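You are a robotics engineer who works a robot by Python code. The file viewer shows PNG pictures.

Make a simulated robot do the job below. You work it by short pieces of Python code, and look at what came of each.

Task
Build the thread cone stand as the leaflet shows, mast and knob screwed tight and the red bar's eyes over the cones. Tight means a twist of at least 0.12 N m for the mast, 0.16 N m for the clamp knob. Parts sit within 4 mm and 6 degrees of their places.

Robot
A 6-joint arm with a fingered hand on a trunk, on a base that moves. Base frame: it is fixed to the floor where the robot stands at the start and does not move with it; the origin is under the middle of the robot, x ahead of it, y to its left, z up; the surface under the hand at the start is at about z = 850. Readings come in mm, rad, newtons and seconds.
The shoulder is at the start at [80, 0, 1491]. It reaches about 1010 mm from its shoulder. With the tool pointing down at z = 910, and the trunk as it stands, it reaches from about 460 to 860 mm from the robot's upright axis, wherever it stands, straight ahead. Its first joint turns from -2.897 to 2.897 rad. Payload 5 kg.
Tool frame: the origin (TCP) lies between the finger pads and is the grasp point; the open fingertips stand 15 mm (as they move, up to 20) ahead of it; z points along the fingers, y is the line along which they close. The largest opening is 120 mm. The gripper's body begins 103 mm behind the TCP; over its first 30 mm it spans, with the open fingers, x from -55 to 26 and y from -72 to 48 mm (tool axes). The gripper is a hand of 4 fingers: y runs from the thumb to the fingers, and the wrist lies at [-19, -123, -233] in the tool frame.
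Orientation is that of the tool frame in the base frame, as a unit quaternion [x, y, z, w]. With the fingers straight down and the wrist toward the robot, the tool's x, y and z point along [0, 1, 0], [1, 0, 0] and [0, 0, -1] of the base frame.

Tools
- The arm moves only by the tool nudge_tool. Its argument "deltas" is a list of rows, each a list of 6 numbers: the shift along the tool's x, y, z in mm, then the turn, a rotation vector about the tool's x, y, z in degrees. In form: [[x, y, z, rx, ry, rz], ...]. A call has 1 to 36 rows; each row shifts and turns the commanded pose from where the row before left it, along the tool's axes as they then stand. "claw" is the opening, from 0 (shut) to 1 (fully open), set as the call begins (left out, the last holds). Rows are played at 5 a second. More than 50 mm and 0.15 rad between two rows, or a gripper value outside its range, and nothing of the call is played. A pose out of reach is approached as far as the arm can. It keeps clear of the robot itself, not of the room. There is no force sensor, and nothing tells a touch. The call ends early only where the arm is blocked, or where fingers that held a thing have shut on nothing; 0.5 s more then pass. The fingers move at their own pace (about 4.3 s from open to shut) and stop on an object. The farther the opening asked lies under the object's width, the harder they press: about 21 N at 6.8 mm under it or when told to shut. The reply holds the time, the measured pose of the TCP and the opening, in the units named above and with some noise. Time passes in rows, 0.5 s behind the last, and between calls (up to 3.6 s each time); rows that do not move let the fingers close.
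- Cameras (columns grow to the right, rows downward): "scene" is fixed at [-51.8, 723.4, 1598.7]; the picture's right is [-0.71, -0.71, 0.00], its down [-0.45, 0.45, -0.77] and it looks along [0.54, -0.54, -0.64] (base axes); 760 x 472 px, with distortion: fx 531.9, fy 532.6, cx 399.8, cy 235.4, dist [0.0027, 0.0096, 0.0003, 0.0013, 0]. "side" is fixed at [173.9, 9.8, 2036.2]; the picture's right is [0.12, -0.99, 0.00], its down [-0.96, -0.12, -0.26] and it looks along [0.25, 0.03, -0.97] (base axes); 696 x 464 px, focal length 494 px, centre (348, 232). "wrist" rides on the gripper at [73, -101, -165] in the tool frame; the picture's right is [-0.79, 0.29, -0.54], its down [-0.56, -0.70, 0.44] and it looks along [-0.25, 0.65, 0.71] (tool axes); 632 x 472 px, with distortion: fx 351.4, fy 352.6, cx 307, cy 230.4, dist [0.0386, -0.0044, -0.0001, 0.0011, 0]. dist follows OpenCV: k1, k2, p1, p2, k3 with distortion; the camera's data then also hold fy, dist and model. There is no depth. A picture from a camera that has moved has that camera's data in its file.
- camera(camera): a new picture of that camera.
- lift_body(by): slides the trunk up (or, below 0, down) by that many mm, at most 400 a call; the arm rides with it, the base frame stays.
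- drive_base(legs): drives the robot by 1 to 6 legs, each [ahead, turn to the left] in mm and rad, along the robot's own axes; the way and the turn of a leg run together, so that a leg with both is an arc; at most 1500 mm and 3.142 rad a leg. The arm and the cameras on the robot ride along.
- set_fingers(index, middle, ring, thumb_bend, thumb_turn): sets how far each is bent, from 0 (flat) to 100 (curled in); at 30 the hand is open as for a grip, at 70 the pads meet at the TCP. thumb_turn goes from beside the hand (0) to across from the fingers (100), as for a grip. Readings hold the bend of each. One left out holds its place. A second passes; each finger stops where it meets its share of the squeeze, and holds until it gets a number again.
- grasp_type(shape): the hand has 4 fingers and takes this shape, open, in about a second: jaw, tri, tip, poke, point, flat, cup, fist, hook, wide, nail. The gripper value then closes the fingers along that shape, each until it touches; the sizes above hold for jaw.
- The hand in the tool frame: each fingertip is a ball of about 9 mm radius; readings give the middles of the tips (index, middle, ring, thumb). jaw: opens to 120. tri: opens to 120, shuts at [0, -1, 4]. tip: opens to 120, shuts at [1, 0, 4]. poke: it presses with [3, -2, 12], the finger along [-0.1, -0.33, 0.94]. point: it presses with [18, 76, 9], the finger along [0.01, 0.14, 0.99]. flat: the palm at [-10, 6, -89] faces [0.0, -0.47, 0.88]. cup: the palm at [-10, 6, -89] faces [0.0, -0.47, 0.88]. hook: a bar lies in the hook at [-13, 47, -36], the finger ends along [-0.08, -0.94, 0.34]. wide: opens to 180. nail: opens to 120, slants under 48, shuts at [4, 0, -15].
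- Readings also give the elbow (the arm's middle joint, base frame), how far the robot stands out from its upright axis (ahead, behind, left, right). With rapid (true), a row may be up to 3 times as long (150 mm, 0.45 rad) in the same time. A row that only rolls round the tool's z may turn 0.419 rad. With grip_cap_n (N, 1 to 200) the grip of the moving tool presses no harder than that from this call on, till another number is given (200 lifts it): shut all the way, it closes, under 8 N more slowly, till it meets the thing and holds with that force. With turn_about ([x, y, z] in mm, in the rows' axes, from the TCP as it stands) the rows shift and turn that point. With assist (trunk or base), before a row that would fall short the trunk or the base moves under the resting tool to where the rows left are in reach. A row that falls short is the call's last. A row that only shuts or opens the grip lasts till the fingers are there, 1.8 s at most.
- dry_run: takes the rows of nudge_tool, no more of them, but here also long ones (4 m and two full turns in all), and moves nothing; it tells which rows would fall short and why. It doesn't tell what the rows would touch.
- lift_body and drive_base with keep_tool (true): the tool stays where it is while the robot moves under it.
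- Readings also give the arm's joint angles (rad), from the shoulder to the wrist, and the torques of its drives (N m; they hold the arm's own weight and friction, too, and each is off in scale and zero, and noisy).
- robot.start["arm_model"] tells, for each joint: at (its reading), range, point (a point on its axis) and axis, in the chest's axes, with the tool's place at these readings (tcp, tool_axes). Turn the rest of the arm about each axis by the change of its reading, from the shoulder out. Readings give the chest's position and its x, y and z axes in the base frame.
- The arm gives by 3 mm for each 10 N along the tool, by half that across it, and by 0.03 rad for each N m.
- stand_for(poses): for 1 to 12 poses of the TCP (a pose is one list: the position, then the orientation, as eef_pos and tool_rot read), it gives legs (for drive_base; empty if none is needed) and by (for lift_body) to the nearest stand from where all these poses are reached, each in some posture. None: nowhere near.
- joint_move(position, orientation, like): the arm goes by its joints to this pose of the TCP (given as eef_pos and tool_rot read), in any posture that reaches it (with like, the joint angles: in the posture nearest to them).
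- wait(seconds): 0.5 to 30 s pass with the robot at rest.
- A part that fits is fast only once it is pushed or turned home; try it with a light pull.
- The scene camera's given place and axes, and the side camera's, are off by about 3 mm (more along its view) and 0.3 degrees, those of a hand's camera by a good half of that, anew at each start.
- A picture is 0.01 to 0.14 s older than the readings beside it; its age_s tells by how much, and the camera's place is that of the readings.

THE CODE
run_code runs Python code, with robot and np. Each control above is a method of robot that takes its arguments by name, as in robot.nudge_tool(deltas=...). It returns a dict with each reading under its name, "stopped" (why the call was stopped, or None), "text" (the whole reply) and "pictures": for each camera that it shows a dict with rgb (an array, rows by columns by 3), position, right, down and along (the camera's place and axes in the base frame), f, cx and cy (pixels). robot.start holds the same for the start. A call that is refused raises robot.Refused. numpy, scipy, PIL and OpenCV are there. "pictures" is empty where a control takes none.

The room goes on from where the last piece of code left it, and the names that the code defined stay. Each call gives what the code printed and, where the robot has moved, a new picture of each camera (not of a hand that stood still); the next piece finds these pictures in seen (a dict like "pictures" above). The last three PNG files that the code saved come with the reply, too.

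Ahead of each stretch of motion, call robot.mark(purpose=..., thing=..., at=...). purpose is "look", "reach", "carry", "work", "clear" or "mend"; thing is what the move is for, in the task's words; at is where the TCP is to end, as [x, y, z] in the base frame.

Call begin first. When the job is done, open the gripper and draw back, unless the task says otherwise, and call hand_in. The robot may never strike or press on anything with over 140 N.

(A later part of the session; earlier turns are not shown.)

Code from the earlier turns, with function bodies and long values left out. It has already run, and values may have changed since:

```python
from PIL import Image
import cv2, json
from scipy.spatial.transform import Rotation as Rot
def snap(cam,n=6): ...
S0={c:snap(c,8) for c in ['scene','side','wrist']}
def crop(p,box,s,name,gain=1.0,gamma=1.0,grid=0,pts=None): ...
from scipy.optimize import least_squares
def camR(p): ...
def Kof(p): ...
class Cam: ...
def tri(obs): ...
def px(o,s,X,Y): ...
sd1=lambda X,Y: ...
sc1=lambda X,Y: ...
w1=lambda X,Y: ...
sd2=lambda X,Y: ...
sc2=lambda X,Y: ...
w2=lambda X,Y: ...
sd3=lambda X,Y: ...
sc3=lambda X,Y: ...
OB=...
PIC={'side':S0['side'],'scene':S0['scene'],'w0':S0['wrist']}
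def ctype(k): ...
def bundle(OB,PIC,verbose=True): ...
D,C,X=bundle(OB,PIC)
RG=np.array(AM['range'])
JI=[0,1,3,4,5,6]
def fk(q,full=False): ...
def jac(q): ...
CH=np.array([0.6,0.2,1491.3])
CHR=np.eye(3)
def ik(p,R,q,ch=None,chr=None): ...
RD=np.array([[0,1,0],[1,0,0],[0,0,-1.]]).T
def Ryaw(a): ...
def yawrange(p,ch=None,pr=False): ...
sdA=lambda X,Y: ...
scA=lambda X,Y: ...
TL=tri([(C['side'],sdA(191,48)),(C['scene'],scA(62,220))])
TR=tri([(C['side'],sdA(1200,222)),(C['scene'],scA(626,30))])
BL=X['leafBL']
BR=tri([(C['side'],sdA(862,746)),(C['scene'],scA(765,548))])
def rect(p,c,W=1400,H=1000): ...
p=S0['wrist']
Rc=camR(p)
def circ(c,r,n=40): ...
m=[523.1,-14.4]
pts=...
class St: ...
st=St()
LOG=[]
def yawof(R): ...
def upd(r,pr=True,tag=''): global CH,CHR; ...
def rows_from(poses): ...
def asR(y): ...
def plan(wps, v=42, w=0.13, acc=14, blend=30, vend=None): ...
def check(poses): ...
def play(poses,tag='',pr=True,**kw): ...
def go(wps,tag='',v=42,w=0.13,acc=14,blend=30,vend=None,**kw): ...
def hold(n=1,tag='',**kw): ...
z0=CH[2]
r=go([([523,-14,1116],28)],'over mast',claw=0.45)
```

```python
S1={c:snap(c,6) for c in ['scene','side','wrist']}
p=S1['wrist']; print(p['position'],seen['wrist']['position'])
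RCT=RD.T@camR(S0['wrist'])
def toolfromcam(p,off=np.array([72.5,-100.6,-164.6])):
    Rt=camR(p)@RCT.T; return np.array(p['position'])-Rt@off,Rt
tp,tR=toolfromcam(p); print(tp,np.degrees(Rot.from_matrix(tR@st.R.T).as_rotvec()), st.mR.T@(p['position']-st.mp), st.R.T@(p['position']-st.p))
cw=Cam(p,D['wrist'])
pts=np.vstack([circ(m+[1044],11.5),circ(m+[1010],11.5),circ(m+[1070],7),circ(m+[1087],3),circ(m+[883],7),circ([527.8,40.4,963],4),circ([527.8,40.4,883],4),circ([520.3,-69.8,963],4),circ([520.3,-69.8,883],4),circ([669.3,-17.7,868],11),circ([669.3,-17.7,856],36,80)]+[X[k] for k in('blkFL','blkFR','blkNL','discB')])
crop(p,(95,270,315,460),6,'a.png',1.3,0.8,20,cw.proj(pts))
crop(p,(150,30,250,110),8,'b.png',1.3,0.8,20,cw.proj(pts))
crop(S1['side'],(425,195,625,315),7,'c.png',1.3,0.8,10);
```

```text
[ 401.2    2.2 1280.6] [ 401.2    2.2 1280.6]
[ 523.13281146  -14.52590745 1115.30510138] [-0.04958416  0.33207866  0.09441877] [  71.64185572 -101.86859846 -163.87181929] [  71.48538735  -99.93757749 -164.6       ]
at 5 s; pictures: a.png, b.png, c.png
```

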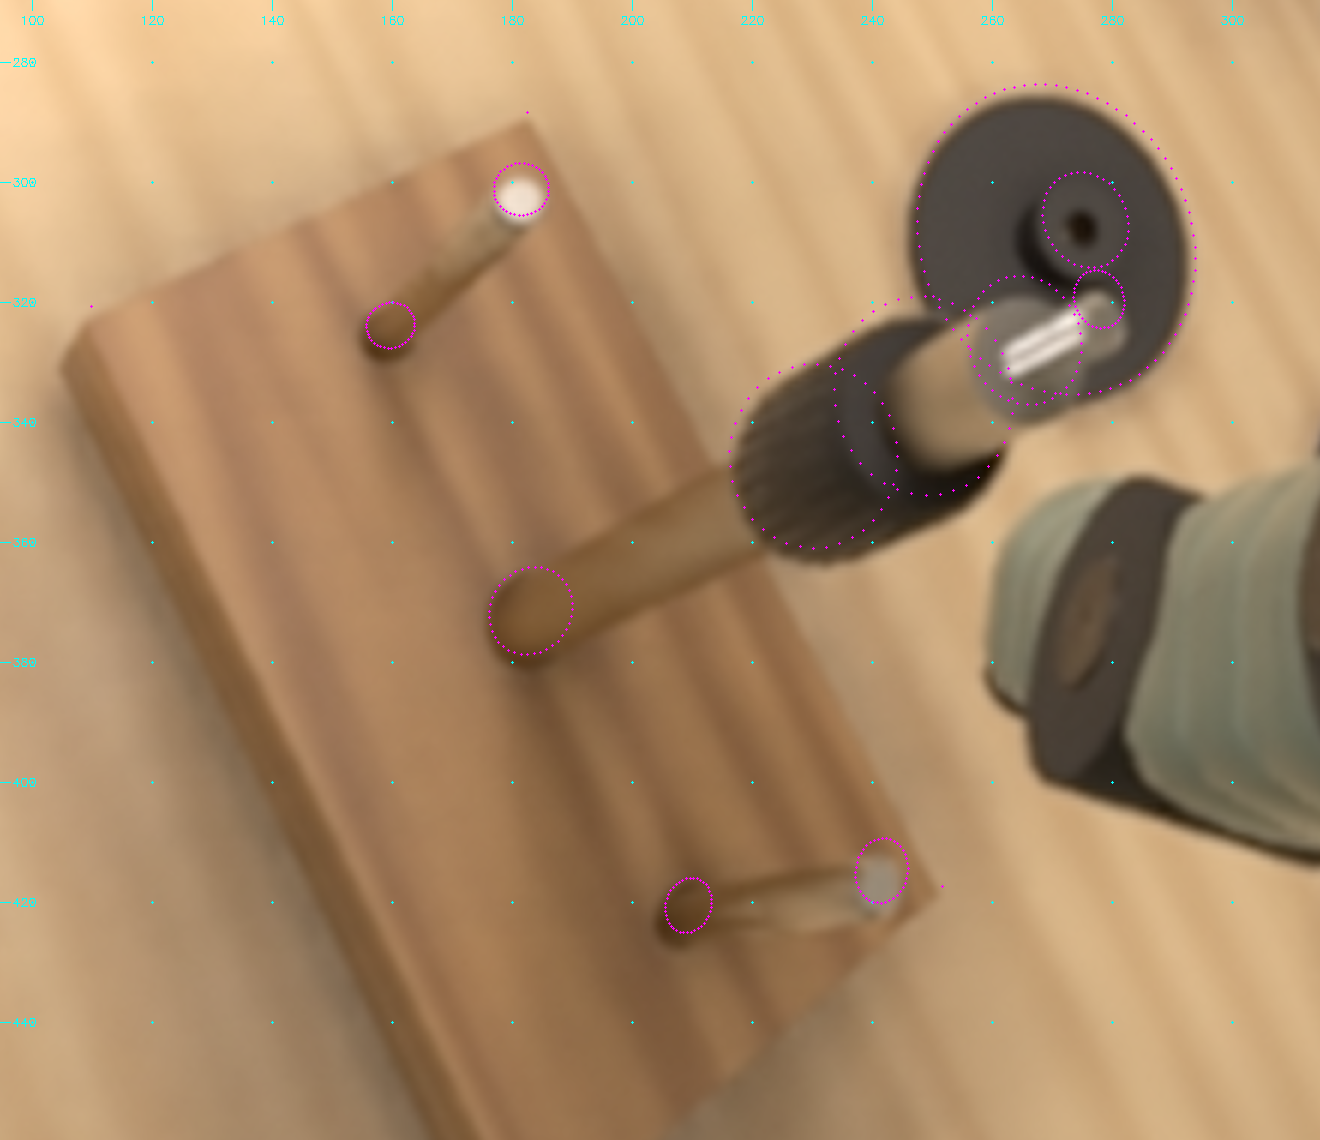

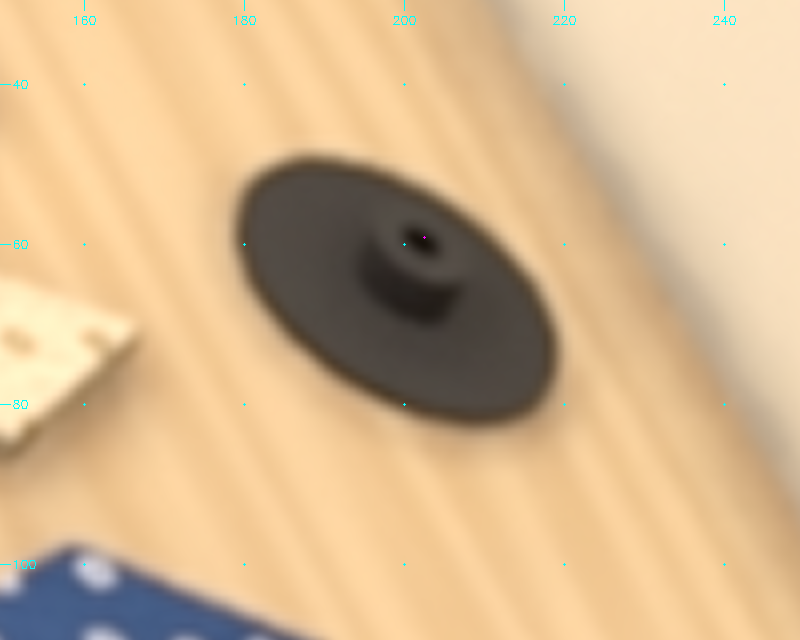

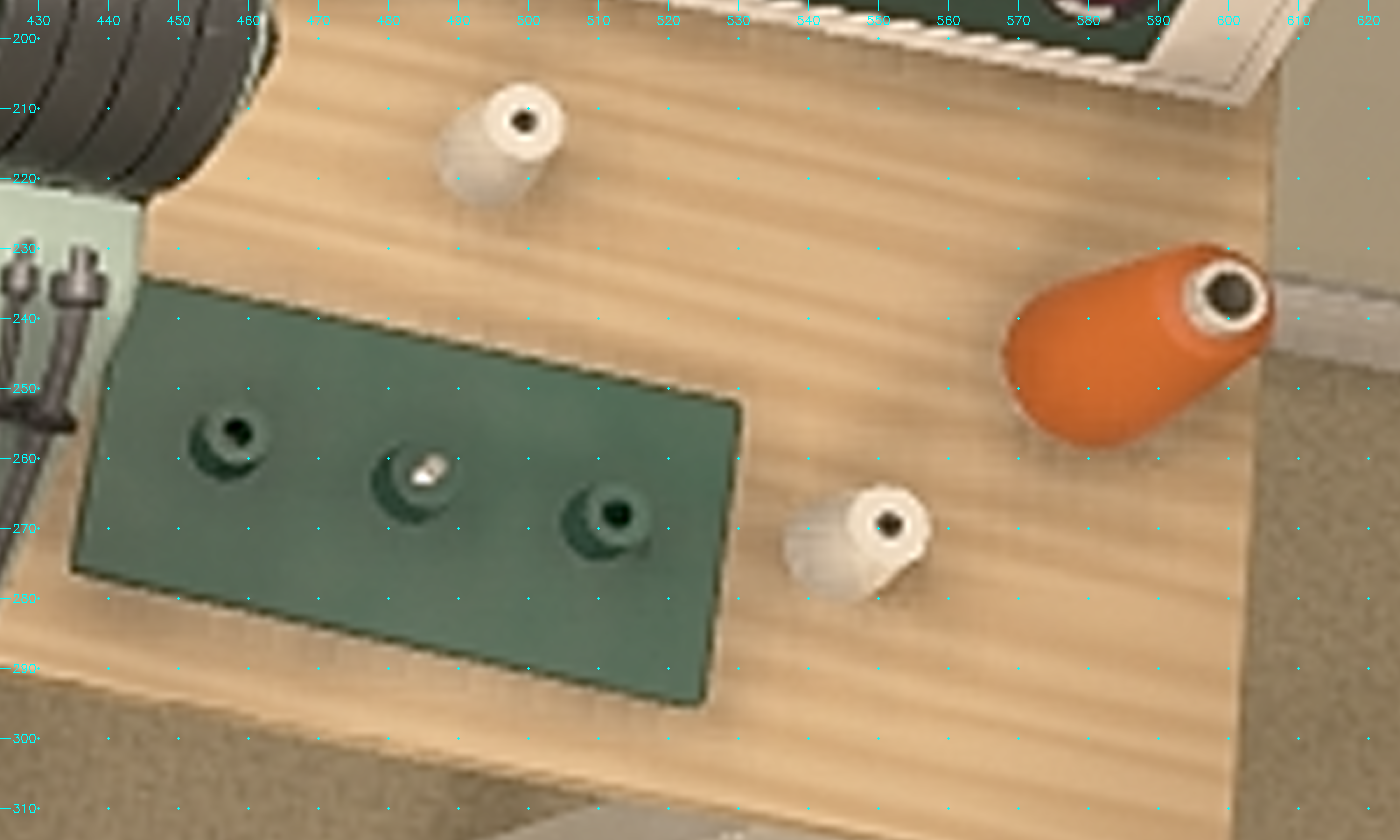

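```python
wa=lambda X,Y:px((95,270),6,X,Y)
PIC['w1']=S1['wrist']
for n,uv in dict(pinL=wa(520,197),pinR=wa(878,881),mastsh=wa(1027,359),masttop=wa(1100,322),discA=wa(1081,228),blkFL=wa(527,117),blkNL=wa(87,321),blkFR=wa(940,894),discB=px((150,30),8,421,241)).items(): OB[n]['w1']=uv
OB['sockR']['side']=sd2(617,513); OB['plFR']['side']=sd2(743,402)
OB['plNR']=dict(side=sd2(706,705),scene=sc2(942,743)); OB['holdB']=dict(side=sd2(889,524),scene=sc2(861,485))
D,C,X=bundle(OB,PIC)
```

```text
side [ 1.39 -1.22 -0.38  0.01  0.16 -0.06]
scene [ 3.69  0.37  2.39 -0.11  0.1   0.28]
wrist [ 0.16 -0.72  1.49 -0.05  0.1  -0.07]
discA [669.4 -19.3 867.7] sd [2.1 1.3 2.4] {'side': [0.0, 0.0], 'scene': [0.1, 0.1], 'w0': [-0.1, -0.0], 'w1': [0.3, -0.2]}
pinL [528.1  39.  963.9] sd [1.7 1.1 2.1] {'side': [-0.1, -0.0], 'scene': [0.0, -0.0], 'w1': [0.1, 0.1]}
pinR [520.7 -71.1 962.4] sd [1.7 1.1 2.2] {'side': [-0.1, -0.0], 'scene': [-0.1, -0.0], 'w1': [0.0, 0.2]}
mastsh [ 523.5  -16.2 1069.7] sd [1.6 1.  1.9] {'side': [0.1, -0.3], 'scene': [0.2, 0.1], 'w1': [-0.1, -0.1]}
masttop [ 523.7  -16.3 1086. ] sd [1.6 1.  1.8] {'side': [0.2, -0.0], 'scene': [0.2, 0.1], 'w1': [-0.0, -0.3]}
knob [ 513.7 -142.1  868.9] sd [1.7 1.2 2.3] {'side': [0.0, -0.4], 'scene': [0.1, 0.0], 'w0': [-0.1, 0.2]}
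blkFL [569.2  60.9 882. ] sd [1.9 1.2 2.4] {'side': [-0.0, 0.0], 'scene': [-0.2, -0.1], 'w1': [-0.2, 0.3]}
blkFR [558.3 -98.9 883. ] sd [1.8 1.2 2.3] {'side': [-0.3, 0.3], 'scene': [-0.3, -0.3], 'w0': [0.2, 0.2], 'w1': [-0.0, 0.1]}
blkNR [479.4 -92.4 881.8] sd [1.7 1.2 2.4] {'side': [0.0, 0.1], 'scene': [-0.1, -0.0]}
blkNL [490.6  66.2 883.3] sd [1.7 1.1 2.3] {'side': [0.1, 0.0], 'scene': [0.3, 0.1], 'w1': [0.1, -0.4]}
sockL [ 452.9 -226.7  882.9] sd [1.6 1.2 2.3] {'side': [-0.0, -0.0], 'scene': [0.0, 0.0], 'w0': [0.0, -0.0]}
sockR [ 440.  -356.5  883.2] sd [1.7 1.5 2.5] {'scene': [-0.2, -0.1], 'w0': [-0.0, 0.2], 'side': [0.0, 0.0]}
studtop [ 446.4 -291.5  893.8] sd [1.6 1.3 2.4] {'side': [0.3, 0.2], 'scene': [-0.1, 0.0], 'w0': [-0.1, -0.3]}
holdA [ 570.8 -315.1  897.2] sd [2.  1.5 2.5] {'side': [-0.1, -0.0], 'scene': [-0.0, -0.1], 'w0': [0.0, 0.2]}
plFL [ 510.8 -188.5  859.8] sd [1.8 1.2 2.4] {'side': [0.2, -0.0], 'scene': [-0.2, -0.0], 'w0': [-0.2, 0.1]}
plFR [ 489.3 -405.4  861.2] sd [1.9 1.7 2.7] {'scene': [-0.3, -0.1], 'w0': [0.2, 0.1], 'side': [-0.1, 0.2]}
plNL [ 403.6 -177.6  860. ] sd [1.6 1.3 2.5] {'side': [-0.0, -0.1], 'scene': [0.1, 0.0]}
orange [ 516.8 -523.4  964.4] sd [2.  2.1 2.5] {'side': [0.1, 0.1], 'scene': [0.0, -0.0], 'w0': [-0.1, -0.2]}
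bluedot [ 704.8 -115.6  860.4] sd [2.3 1.3 2.5] {'side': [0.1, 0.0], 'scene': [0.0, 0.1], 'w0': [0.0, -0.2]}
barL [448.  583.  858.7] sd [2.  2.  2.8] {'side': [0.0, 0.1], 'scene': [-0.0, -0.0]}
barC [442.9 518.4 859.5] sd [1.9 1.9 2.7] {'side': [0.0, 0.1], 'scene': [-0.1, -0.0]}
barR [437.8 453.5 859.4] sd [1.8 1.7 2.6] {'side': [-0.0, -0.1], 'scene': [0.1, 0.0]}
discB [820.2 399.2 868.7] sd [2.8 1.9 2.7] {'side': [-0.0, 0.1], 'scene': [-0.1, -0.1], 'w1': [0.0, 0.1]}
purple [788.6  42.6 964.2] sd [2.5 1.4 2.4] {'side': [-0.0, -0.0], 'scene': [0.0, 0.0]}
leafBL [ 653.3 -162.8  854.9] sd [2.2 1.3 2.5] {'side': [-0.4, -0.3], 'scene': [0.5, 0.2], 'w0': [0.3, -0.1]}
plNR [ 382.8 -396.1  860.4] sd [1.7 1.7 2.6] {'side': [-0.0, -0.2], 'scene': [0.2, 0.1]}
holdB [ 444.2 -443.1  896.2] sd [1.8 1.8 2.6] {'side': [0.0, 0.1], 'scene': [-0.1, -0.0]}
at 5 s; pictures: none, as the robot has not moved
```

```python
robot.mark(purpose='reach',thing='mast',at=[523,-16,1029])
go([([523.0,-16.2,1029],28)],'down',v=25,acc=10,claw=0.32)
hold(1,'shut',claw=0,grip_cap_n=14)
W=snap('wrist',4); crop(W,(170,230,400,440),5,'a.png',1.3,0.8,20)
Sc=snap('scene',4); crop(Sc,(385,80,525,255),6,'b.png',1.5,0.8,10);
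```

```text
down t 6.8 stop: None | cmd [ 523.   -16.2 1029. ] yaw 28.0 err [ 0.  -1.  -1.9] rot [-0.08  0.31  0.15] w 38.4 ch 1560.9
    tips [[10.7, 27.7, 5.0], [-10.9, 27.5, 6.3], [-33.3, -8.2, -65.7], [-1.1, -30.5, 4.6]] bend [57.0, 57.0, 95.0, 57.0, 100.0] tau [0.47, 9.24, -0.08, 10.39, 1.26, 0.75, 0.11]
shut t 8.7 stop: None | cmd [ 523.   -16.2 1029. ] yaw 28.0 err [-0.5 -0.7 -1.9] rot [-0.08  0.31  0.15] w 17.1 ch 1560.9
    tips [[12.2, 17.8, 3.1], [-12.1, 13.8, 3.9], [-33.2, -7.9, -72.4], [1.1, -18.3, 3.4]] bend [65.0, 67.0, 99.0, 64.0, 100.0] tau [0.24, 9.38, -0.14, 10.75, 1.29, 0.76, 0.12]
at 9 s; pictures: scene, wrist, side, a.png, b.png
```

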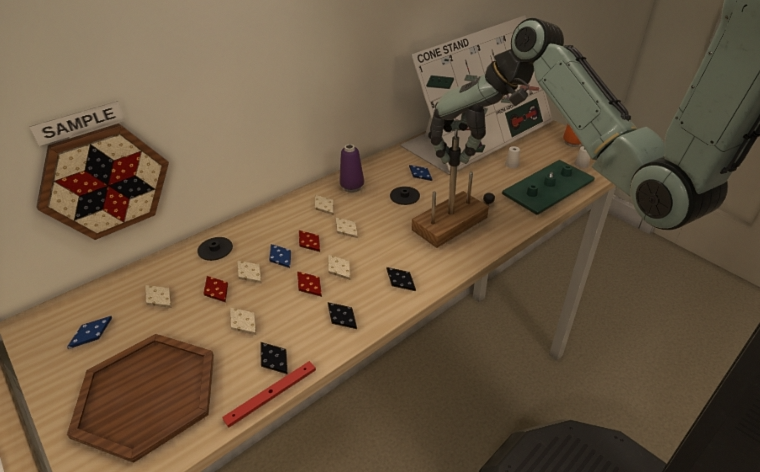

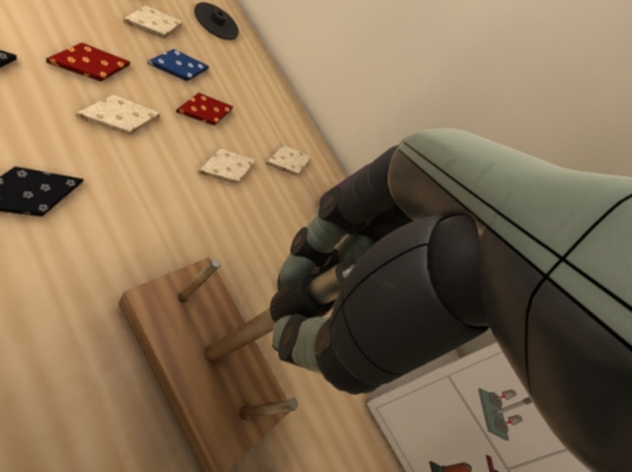

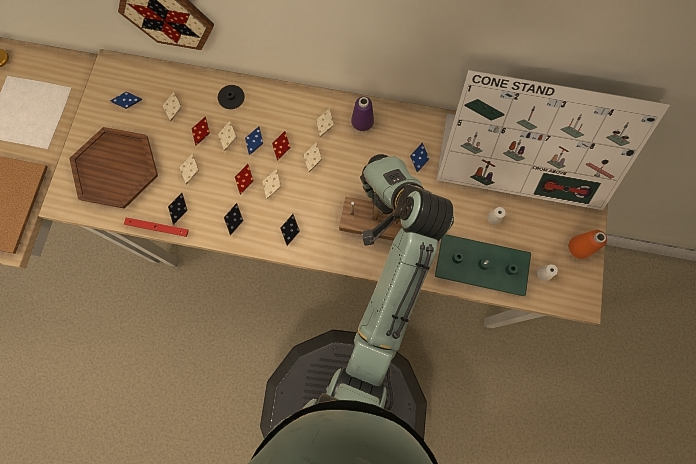

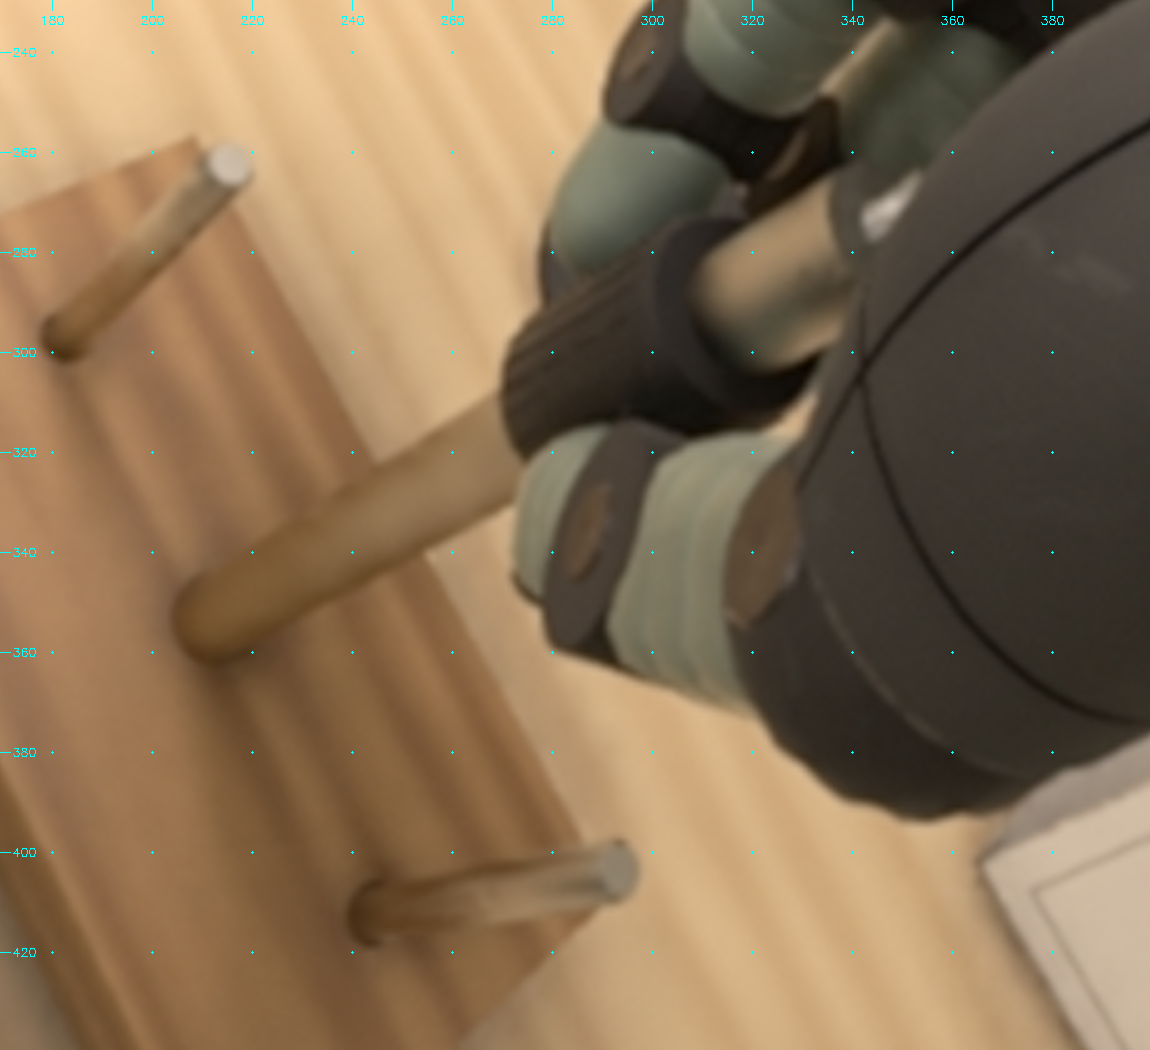

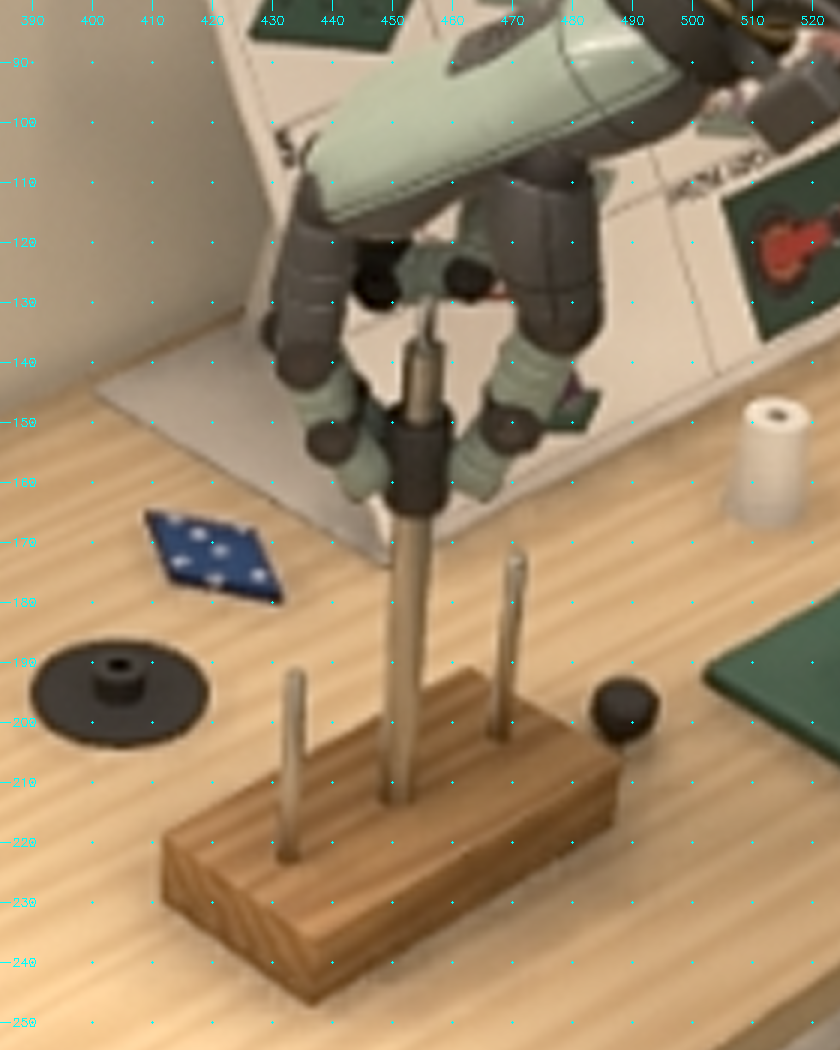

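```python
Wg=W; PIC['w2']=W
wb=lambda X,Y:px((170,230),5,X,Y)
OB['pinL']['w2']=wb(230,164); OB['pinR']['w2']=wb(620,869); OB['blkFL']['w2']=wb(193,136); OB['leafBL']['w2']=wb(981,862)
robot.mark(purpose='carry',thing='mast',at=[446,-292,1055])
go([([523,-16.2,1062],28,5),([523,-16.2,1088],28,12),([470,-50,1088],28),([447,-293.5,1086],28)],'carry',v=32,acc=7)
def look(n=5,cams=('scene','side','wrist')): 
    global V
    V={c:snap(c,n) for c in cams}
    for c in V: V[c]['cam']=Cam(V[c],D[c]); V[c]['cmd']=(st.p.copy(),st.R.copy()); V[c]['meas']=(st.mp.copy(),st.mR.copy())
    if 'wrist' in V:
        tp,tR=toolfromcam(V['wrist']); print('tool by cam',tp.round(1),'err',(tp-st.p).round(1),np.degrees(Rot.from_matrix(tR@st.R.T).as_rotvec()).round(2))
    return V
look()
crop(V['wrist'],(150,250,370,440),6,'a.png',1.3,0.8,20)
crop(V['scene'],(500,40,620,220),7,'b.png',1.5,0.8,10);
```

```text
carry t 12.3 stop: None | cmd [ 447.  -293.5 1086. ] yaw 28.0 err [-1.1 -0.9 -2.1] rot [ 0.06  0.1  -0.01] w 16.5 ch 1560.9
    tips [[11.5, 17.0, 3.6], [-11.0, 13.6, 5.9], [-32.9, -5.0, -78.5], [-0.2, -17.9, 3.2]] bend [65.0, 67.0, 100.0, 64.0, 100.0] tau [0.34, 13.17, 0.01, 9.69, 1.64, 0.32, 0.06]
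tool by cam [ 444.1 -293.6 1085. ] err [-2.9 -0.1 -1. ] [0.05 0.2  0.03]
at 12 s; pictures: scene, wrist, side, a.png, b.png
```

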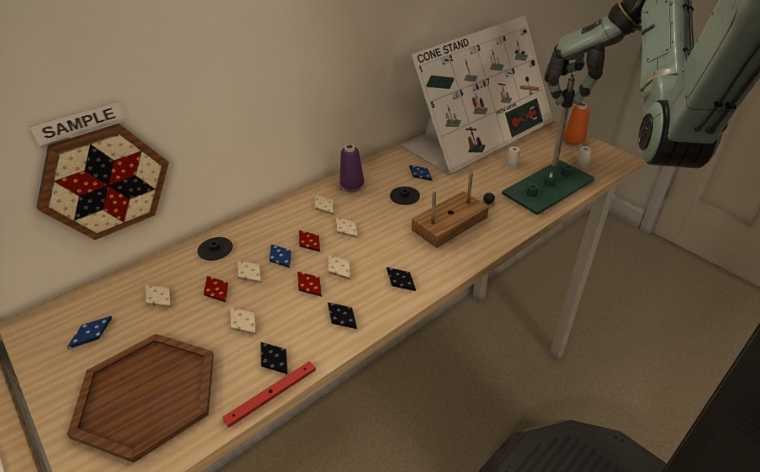

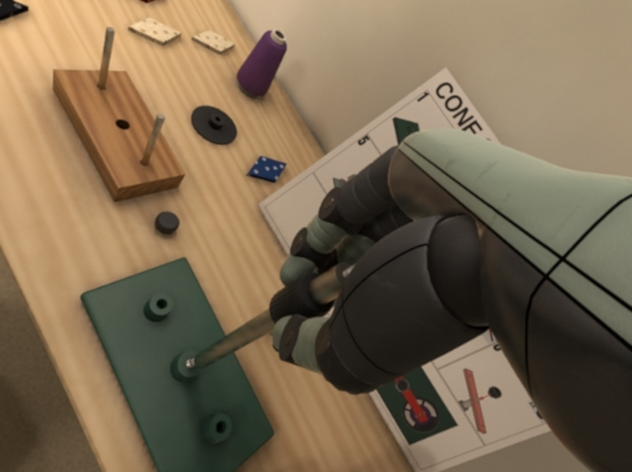

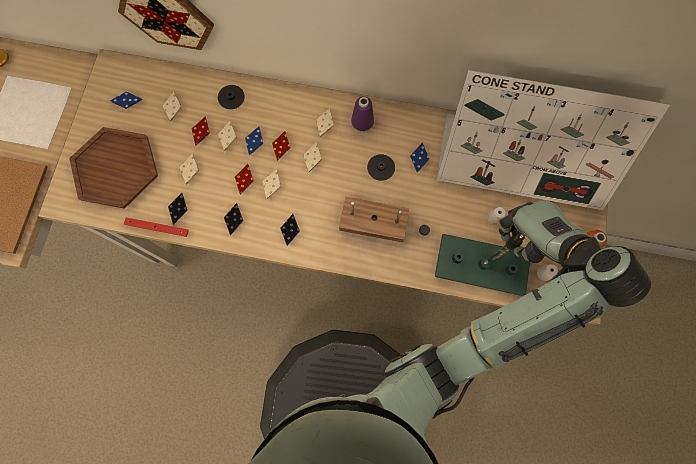

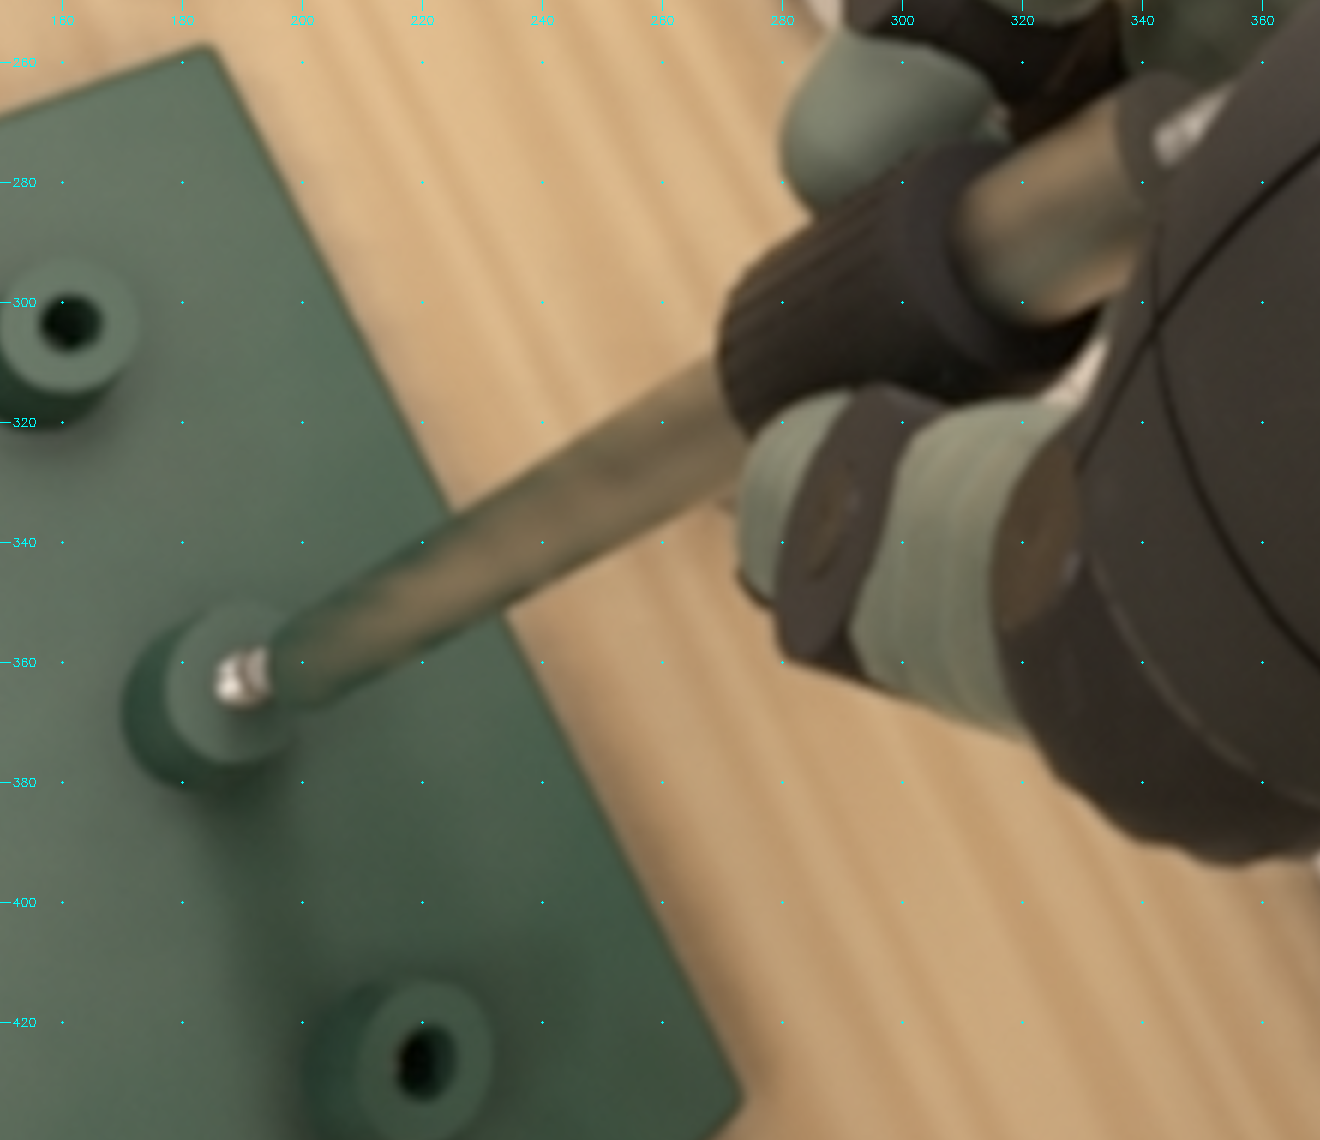

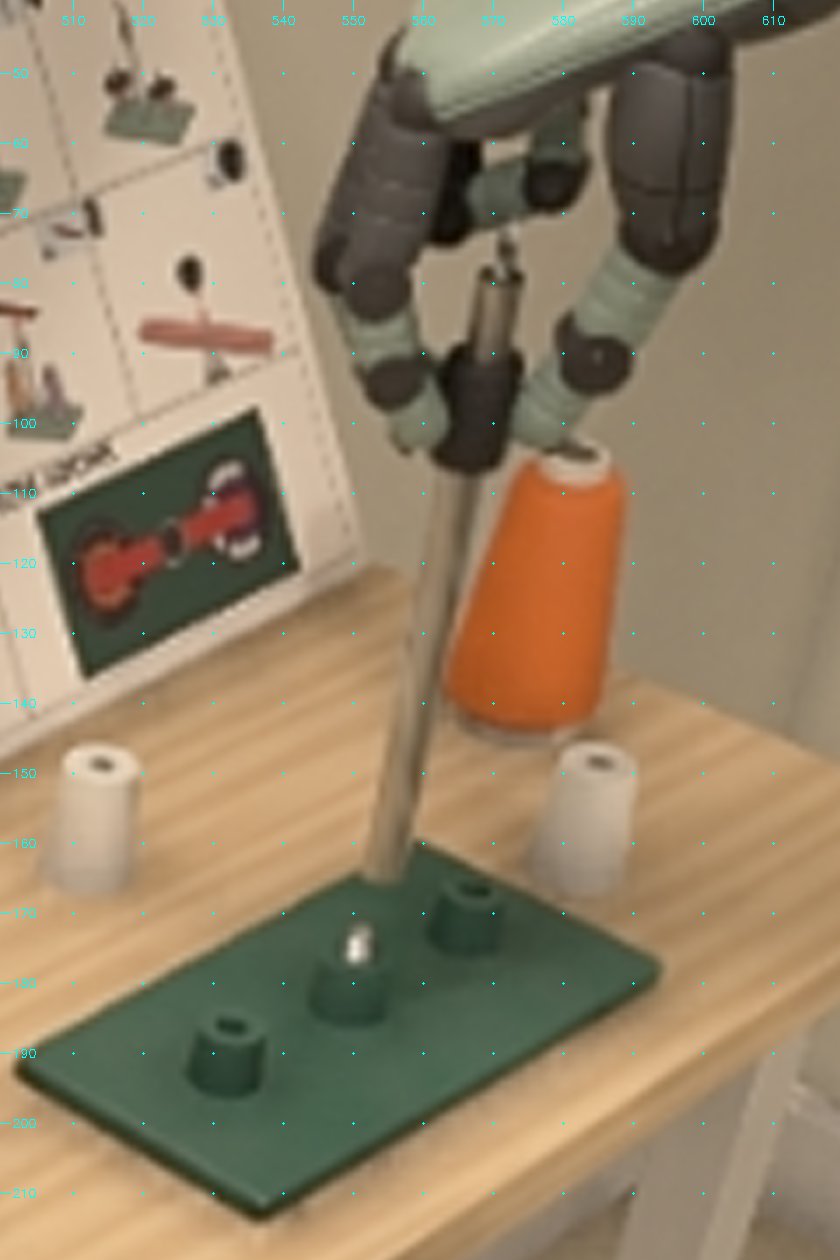

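```python
from scipy.ndimage import map_coordinates, gaussian_filter
import inspect
def bundle(OB,PIC,verbose=True,only=None):
    names=[n for n in OB if len(OB[n])>1]; c0={k:Cam(p) for k,p in PIC.items()}
    X0=np.array([tri([(c0[k],uv) for k,uv in OB[n].items()]) for n in names])
    wk=[k for k in PIC if ctype(k)=='wrist']
    def cams(x):
        D={'side':x[0:6],'scene':x[6:12],'wrist':x[12:18]}
        return D,{k:Cam(p,D[ctype(k)]+(x[18+6*wk.index(k):24+6*wk.index(k)] if k in wk else 0)) for k,p in PIC.items()}
    n0=18+6*len(wk)
    sig=np.array([2,2,4,.2,.2,.2]*2+[1.1,1.1,2,.12,.12,.12]+[.6,.6,.6,.04,.04,.04]*len(wk))
    idx={k:[i for i,n in enumerate(names) if k in OB[n]] for k in PIC}; UV={k:np.array([OB[names[i]][k] for i in idx[k]]) for k in PIC}
    def f(x):
        D,C=cams(x); X=x[n0:].reshape(-1,3); r=[x[:n0]/sig]
        for k in PIC:
            if idx[k]: r.append(((C[k].proj(X[idx[k]])-UV[k])/(0.22 if k not in wk else 0.35)).ravel())
        return np.concatenate(r)
    s=least_squares(f,np.r_[np.zeros(n0),X0.ravel()],loss='soft_l1',f_scale=2)
    D,C=cams(s.x); X=dict(zip(names,s.x[n0:].reshape(-1,3)))
    if verbose:
        for k in D: print(k,D[k].round(2))
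        print(s.x[18:n0].reshape(-1,6).round(2))
        for i,n in enumerate(names):
            if only is None or only in OB[n]: print(n,X[n].round(1),{k:(C[k].proj(X[n])-uv).round(1).tolist() for k,uv in OB[n].items()})
    return D,C,X
def blob(p,uv,rad,dark=True):
    g=p['rgbf'].sum(2); u,v=uv
    for it in range(5):
        R=int(rad*1.7)+2; x0,y0=int(round(u)),int(round(v)); yy,xx=np.mgrid[y0-R:y0+R+1,x0-R:x0+R+1]
        a=g[np.clip(yy,0,g.shape[0]-1),np.clip(xx,0,g.shape[1]-1)]*(1 if dark else -1); d=np.hypot(xx-u,yy-v)
        bg=np.median(a[(d>rad*1.2)&(d<rad*1.6+.5)]); lo=a[d<rad].min()
        w=np.clip((bg-a)/(bg-lo)-0.15,0,0.4)*(d<rad*1.4); u,v=(w*xx).sum()/w.sum(),(w*yy).sum()/w.sum()
    return (u,v)
p=V['wrist']; PIC['w3']=p; wc=lambda X,Y:px((150,250),6,X,Y)
OB['sockL']['w3']=blob(p,wc(71,323),5.5); OB['sockR']['w3']=blob(p,wc(427,1063),6); print(OB['sockL']['w3'],wc(71,323),OB['sockR']['w3'],wc(427,1063))
OB['sockL']['w0']=blob(S0['wrist'],OB['sockL']['w0'],8); OB['sockR']['w0']=blob(S0['wrist'],OB['sockR']['w0'],7)
OB['plFL']['w3']=wc(210,42); OB['plFR']['w3']=wc(746,1099)
OB['discA']['w3']=blob(p,p['cam'].proj(X['discA']),2.5); OB['purple']['w3']=blob(p,p['cam'].proj(X['purple']),4); OB['bluedot']['w3']=blob(p,p['cam'].proj(X['bluedot']),2.5,False)
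D,C,X=bundle(OB,PIC)
for c in('side','scene'): V[c]['cam']=C[c]
V['wrist']['cam']=C['w3']
def frame(ax):
    ax=ax/np.linalg.norm(ax); e1=np.cross([0,1,0],ax); e1/=np.linalg.norm(e1); return ax,e1,np.cross(ax,e1)
def model_pts(cam,c0,ax,el):
    # el: ('s',s0,s1,r0,r1,sides) silhouette | ('c',s,r,a0,a1) circle arc, angle 0 = toward camera
    ax,e1,e2=frame(ax)
    if el[0]=='s':
        _,s0,s1,r0,r1,sides=el; n=max(4,int(abs(s1-s0)/3)); P=[];Q=[]
        for sg in sides:
            def f(t):
                s=s0+(s1-s0)*t; r=(r0+(r1-r0)*t)[:,None]; c=c0+s[:,None]*ax; d=cam.t-c; h=(d@ax)[:,None]; d=d-h*ax; L=np.linalg.norm(d,axis=1)[:,None]; d=d/L
                ca=np.clip((r+h*(r1-r0)/(s1-s0))/L,-1,1)
                return c+r*(ca*d+sg*np.sqrt(1-ca**2)*np.cross(ax,d))
            t=np.linspace(0,1,n); P.append(f(t)); Q.append(f(t+0.01))
        return np.vstack(P),np.vstack(Q)
    _,s,r,a0,a1=el; c=c0+s*ax; d=cam.t-c; d=d-(d@ax)*ax; d/=np.linalg.norm(d); e=np.cross(ax,d)
    a=np.radians(np.linspace(a0,a1,max(4,int(abs(a1-a0)/12))))
    f=lambda a:c+r*(np.cos(a)[:,None]*d+np.sin(a)[:,None]*e)
    return f(a),f(a+0.01)
def edges(p,uv,nr,rng):
    t=np.arange(-rng-1,rng+1.01,0.2); S=uv[:,None]+t[None,:,None]*nr[:,None]
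    if 'sm' not in p: p['sm']=[gaussian_filter(p['rgbf'][...,k],0.5) for k in range(3)]
    I=np.stack([map_coordinates(p['sm'][k],[S[...,1],S[...,0]],order=1,mode='nearest') for k in range(3)],-1)
    G=np.linalg.norm(I[:,10:]-I[:,:-10],axis=2); t=t[5:-5]
    Gw=G*np.exp(-0.5*(t/(rng*1.0))**2); j=Gw.argmax(1); off=[]
    for i,k in enumerate(j):
        while k+1<len(t) and G[i,k+1]>G[i,k]: k+=1
        while k>0 and G[i,k-1]>G[i,k]: k-=1
        j[i]=k; sl=slice(max(0,k-4),k+5); w=np.clip(G[i,sl]-0.7*G[i,k],0,None)+1e-9; off.append((w*t[sl]).sum()/w.sum())
    g=G[np.arange(len(j)),j]; g=np.where((j==0)|(j==len(t)-1),0,g)
    return uv+np.array(off)[:,None]*nr,np.clip((g-5)/20,0,1)
def fitrev(items,c0,tilt=(0,0),rngs=(3,2,1.5),sig=(30,30,30,5,5),pr=True):
    x=np.r_[c0,tilt].astype(float); xp=x.copy()
    A=lambda x:np.array([np.tan(np.radians(x[3])),np.tan(np.radians(x[4])),1])
    for rng in rngs:
        obs=[]
        for p,el in items:
            P,Q=model_pts(p['cam'],x[:3],A(x),el); uv=p['cam'].proj(P); tg=p['cam'].proj(Q)-uv; tg/=np.linalg.norm(tg,axis=1)[:,None]; nr=np.c_[-tg[:,1],tg[:,0]]
            e,w=edges(p,uv,nr,rng*(1.5 if p['f']<400 else 1)); obs.append((e,nr,w))
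        def f(x,sep=False):
            r=[(((p['cam'].proj(model_pts(p['cam'],x[:3],A(x),el)[0])-e)*nr).sum(1))*w/0.4 for (p,el),(e,nr,w) in zip(items,obs)]
            return r if sep else np.r_[np.concatenate(r),(x-xp)/np.array(sig)]
        s=least_squares(f,x,loss='soft_l1'); x=s.x
    sd=np.sqrt(np.diag(np.linalg.inv(s.jac.T@s.jac)))
    if pr: print('fit',x.round(2),'sd',sd.round(2),'rms px',[round(float(np.sqrt((r**2).mean())*0.4),2) for r in f(x,True)])
    for p,el in items: p['ov']=[]
    for p,el in items: p['ov'].append(p['cam'].proj(model_pts(p['cam'],x[:3],A(x),el)[0]))
    return x
def show(ps,name='a.png',H=900,mar=14):
    ims=[]
    for p in ps:
        o=np.vstack(p['ov']); x0,y0=np.floor(o.min(0)-mar).astype(int); x1,y1=np.ceil(o.max(0)+mar).astype(int)
        s=min(H/(y1-y0),(1700/len(ps)*1.2)/(x1-x0),14); b=crop(p,(int(x0),int(y0),int(x1),int(y1)),s,None,1.4,0.8,0,o)
        ims.append(np.pad(b,((0,H-b.shape[0]),(0,4),(0,0))))
    Image.fromarray(np.hstack(ims)).save(name)
def fitmast(c0,tilt=(0,0),side=True,foot=True):
    w,sc,sd=V['wrist'],V['scene'],V['side']
    it=[(w,('s',1,125,6.5,6.5,(1,-1))),(sc,('s',3,140,6.5,6.5,(1,-1))),(sc,('s',195,210,6.5,6.5,(1,-1)))]
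    if foot: it+=[(w,('c',0,6.5,-80,80)),(sc,('c',0,6.5,-60,60))]
    if side: it+=[(sd,('s',3,90,6.5,6.5,(1,-1)))]
    x=fitrev(it,c0,tilt); show([w,sc]+([sd] if side else [])); return x
x=fitmast([444.5,-292.5,914])
```

```text
(np.float64(161.25369245530425), np.float64(303.4665016635933)) (161.41666666666666, 303.4166666666667) (np.float64(220.29329509703118), np.float64(426.7691410604797)) (220.75, 426.75)
side [ 1.54 -1.27  1.21 -0.05  0.16 -0.01]
scene [ 4.3  -0.45  4.36 -0.1   0.17  0.3 ]
wrist [-0.24 -0.47 -0.05 -0.09  0.12 -0.06]
[[-0.14  0.21 -0.41 -0.   -0.01  0.  ]
 [-0.06 -0.26 -0.08 -0.01  0.01  0.  ]
 [-0.48 -0.5   0.43  0.02 -0.01 -0.01]
 [ 0.65  0.4   0.06 -0.01  0.02  0.  ]]
discA [666.8 -19.6 869.8] {'side': [0.1, -0.0], 'scene': [0.1, 0.1], 'w0': [-0.1, -0.1], 'w1': [0.2, -0.1], 'w3': [-0.0, 0.1]}
pinL [526.   38.6 965.7] {'side': [-0.1, 0.0], 'scene': [0.0, 0.0], 'w1': [-0.1, 0.1], 'w2': [0.2, -0.0]}
pinR [518.8 -71.2 964.3] {'side': [-0.0, -0.1], 'scene': [-0.1, -0.1], 'w1': [0.2, 0.3], 'w2': [-0.3, -0.1]}
mastsh [ 521.6  -16.4 1071.1] {'side': [0.0, -0.3], 'scene': [0.2, 0.1], 'w1': [-0.1, -0.0]}
masttop [ 521.8  -16.5 1087.4] {'side': [0.2, -0.0], 'scene': [0.2, 0.1], 'w1': [-0.0, -0.2]}
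knob [ 511.6 -141.9  871.1] {'side': [0.0, -0.4], 'scene': [0.1, 0.0], 'w0': [-0.1, 0.1]}
blkFL [567.2  60.5 884.5] {'side': [-0.1, -0.1], 'scene': [-0.3, -0.3], 'w1': [-0.2, 0.1], 'w2': [-0.2, 0.3]}
blkFR [556.  -98.8 885.1] {'side': [-0.3, 0.3], 'scene': [-0.3, -0.3], 'w0': [0.2, 0.1], 'w1': [-0.1, 0.1]}
blkNR [477.3 -92.3 883.9] {'side': [0.0, 0.1], 'scene': [-0.1, -0.0]}
blkNL [488.7  65.6 885.4] {'side': [0.1, 0.0], 'scene': [0.3, 0.1], 'w1': [0.1, -0.3]}
sockL [ 450.8 -226.1  885.1] {'side': [-0.0, 0.0], 'scene': [0.1, 0.0], 'w0': [0.1, -0.0], 'w3': [-0.1, -0.1]}
sockR [ 437.8 -355.5  885.3] {'scene': [-0.2, -0.0], 'w0': [0.1, 0.2], 'side': [0.0, 0.1], 'w3': [0.0, -0.2]}
studtop [ 444.3 -290.8  895.9] {'side': [0.3, 0.2], 'scene': [-0.1, 0.0], 'w0': [-0.1, -0.2]}
holdA [ 568.2 -314.2  899.4] {'side': [-0.1, -0.1], 'scene': [-0.0, -0.1], 'w0': [-0.0, 0.1]}
plFL [ 508.6 -188.   862.2] {'side': [0.2, -0.1], 'scene': [-0.2, -0.1], 'w0': [-0.3, -0.1], 'w3': [0.0, 0.3]}
plFR [ 486.9 -403.9  863.9] {'scene': [-0.3, -0.1], 'w0': [0.1, 0.1], 'side': [-0.2, 0.2], 'w3': [0.1, 0.1]}
plNL [ 401.7 -177.2  862.3] {'side': [-0.0, -0.1], 'scene': [0.1, 0.0]}
orange [ 514.3 -521.6  966.5] {'side': [0.1, 0.1], 'scene': [-0.0, -0.0], 'w0': [-0.0, -0.1]}
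bluedot [ 701.9 -115.7  862.5] {'side': [0.1, 0.0], 'scene': [0.0, 0.1], 'w0': [0.0, -0.2], 'w3': [-0.0, -0.0]}
barL [446.7 580.8 860.9] {'side': [0.0, 0.1], 'scene': [-0.0, -0.0]}
barC [441.5 516.4 861.8] {'side': [0.0, 0.1], 'scene': [-0.1, -0.0]}
barR [436.5 451.8 861.6] {'side': [-0.0, -0.1], 'scene': [0.1, 0.0]}
discB [817.3 397.2 870.8] {'side': [-0.0, 0.1], 'scene': [-0.1, -0.1], 'w1': [0.0, 0.1]}
purple [785.6  42.  965.7] {'side': [-0.0, 0.0], 'scene': [0.0, 0.1], 'w3': [0.3, -0.1]}
leafBL [ 649.8 -162.8  857.5] {'side': [-0.3, -0.1], 'scene': [0.8, 0.1], 'w0': [0.2, 0.1], 'w2': [0.2, -0.4]}
plNR [ 380.8 -394.8  862.8] {'side': [-0.0, -0.2], 'scene': [0.2, 0.1]}
holdB [ 442.  -441.7  898.5] {'side': [0.0, 0.1], 'scene': [-0.1, -0.0]}
fit [ 442.45 -293.24  918.49    0.77    0.43] sd [0.17 0.16 0.41 0.11 0.1 ] rms px [0.43, 0.22, 0.2, 0.21, 0.19, 0.6]
at 12 s; pictures: a.png
```

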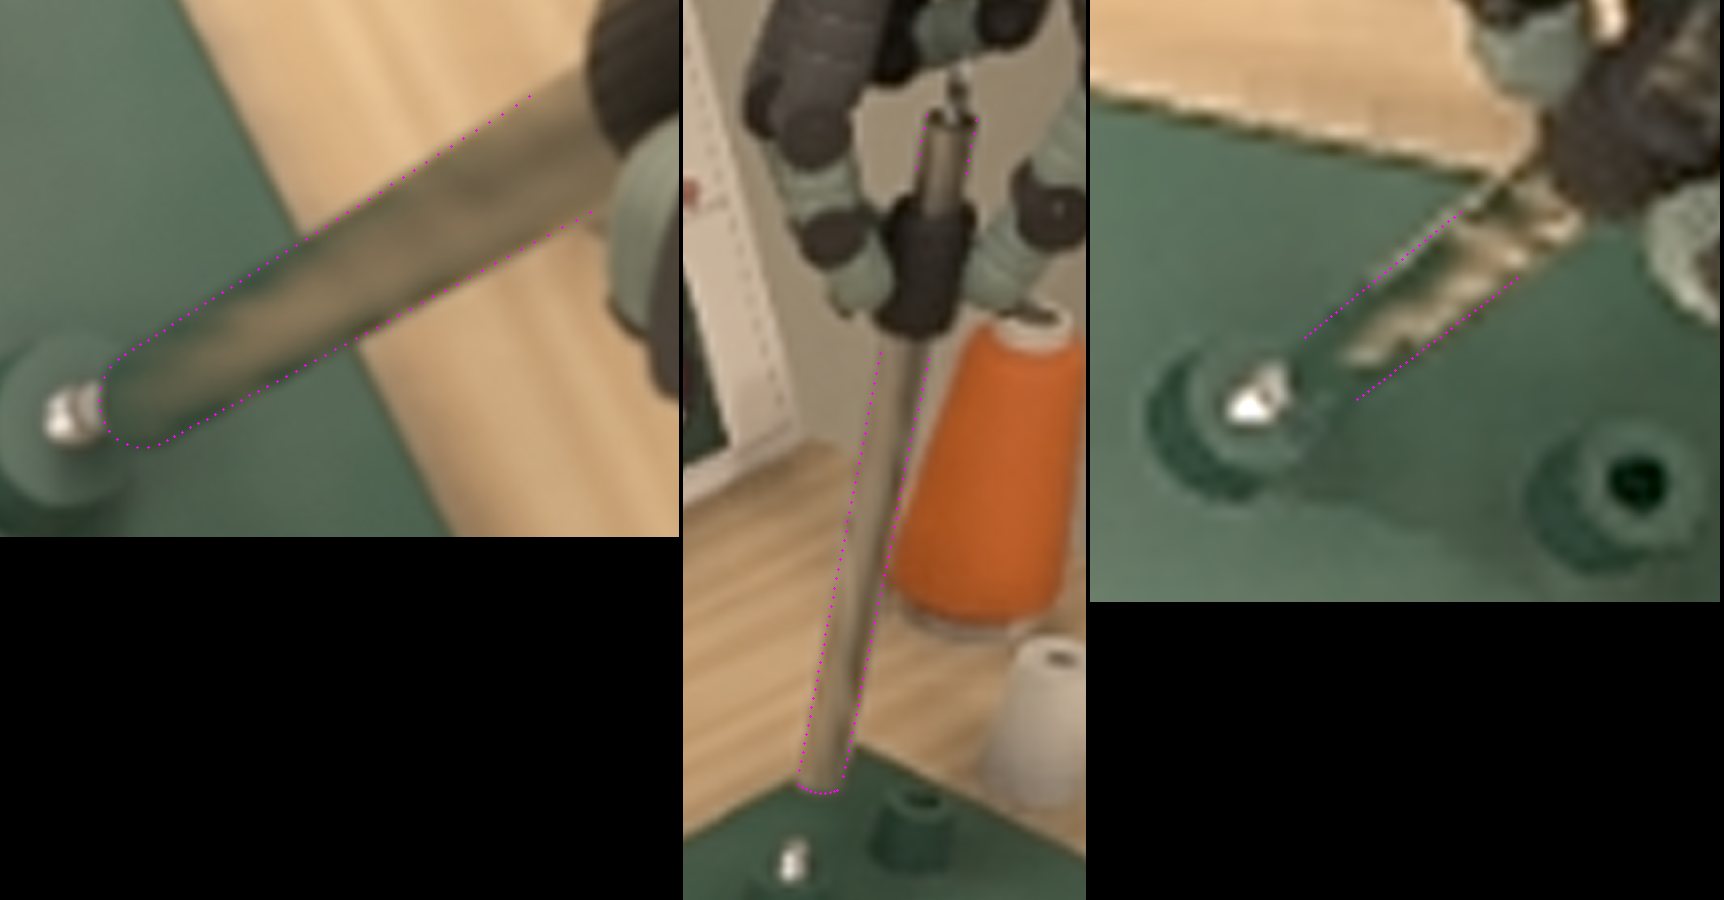

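```python
STUD=(X['sockL']+X['sockR'])/2
def axof(x): 
    a=np.array([np.tan(np.radians(x[3])),np.tan(np.radians(x[4])),1]); return a/np.linalg.norm(a)
def corrected(x,target,frac=1.0):
    a=axof(x); v=np.cross(a,[0,0,1]); Q=Rot.from_rotvec(v*frac).as_matrix()
    return np.array(target)+Q@(st.p-x[:3]), Q@st.R
def regwrist(p,obs,pr=True):
    sig=np.array([.7,.7,.7,.04,.04,.04]); Xs=np.array([o[0] for o in obs]); U=np.array([o[1] for o in obs])
    s=least_squares(lambda d:np.r_[d/sig,(Cam(p,D['wrist']+d).proj(Xs)-U).ravel()/0.3],np.zeros(6),loss='soft_l1')
    p['cam']=Cam(p,D['wrist']+s.x)
    if pr: print('reg',s.x.round(2),(p['cam'].proj(Xs)-U).round(1).tolist())
def autoreg(p,names):
    obs=[]
    for n,r,dark in names:
        uv=p['cam'].proj(X[n]); rad=r*p['f']/((X[n]-p['cam'].t)@p['cam'].R[:,2]); obs.append((X[n],blob(p,uv,rad,dark)))
    regwrist(p,obs)
p2,R2=corrected(x,[STUD[0],STUD[1],899.5])
go([(p2,R2)],'over stud',v=8,acc=5)
look(); autoreg(V['wrist'],[('sockL',5,True),('sockR',5,True),('discA',4,True),('bluedot',3.5,False)])
x=fitmast([STUD[0],STUD[1],899.5]); print(STUD)
```

```text
over stud t 13.3 stop: None | cmd [ 446.6 -292.3 1067. ] yaw 28.0 err [-0.1  0.3 -0. ] rot [-0.24 -0.02  0.15] w 16.5 ch 1561.0
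    tips [[11.5, 17.0, 3.6], [-11.0, 13.6, 5.9], [-32.9, -5.0, -78.5], [-0.2, -17.9, 3.2]] bend [65.0, 67.0, 100.0, 64.0, 100.0] tau [0.27, 13.18, -0.09, 9.76, 1.78, 0.33, 0.11]
tool by cam [ 443.9 -293.4 1067. ] err [-2.6 -1.  -0. ] [-0.18  0.08  0.04]
reg [ 0.22 -1.2   0.82  0.01  0.   -0.01] [[-0.1, -0.0], [0.2, -0.1], [-0.2, 0.1], [0.1, 0.0]]
fit [ 445.8  -290.66  899.55   -0.44    0.2 ] sd [0.2  0.14 0.62 0.13 0.1 ] rms px [0.41, 0.32, 0.32, 0.23, 0.41, 0.45]
[ 444.26835819 -290.81305727  885.17720447]
at 13 s; pictures: scene, wrist, side, a.png
```

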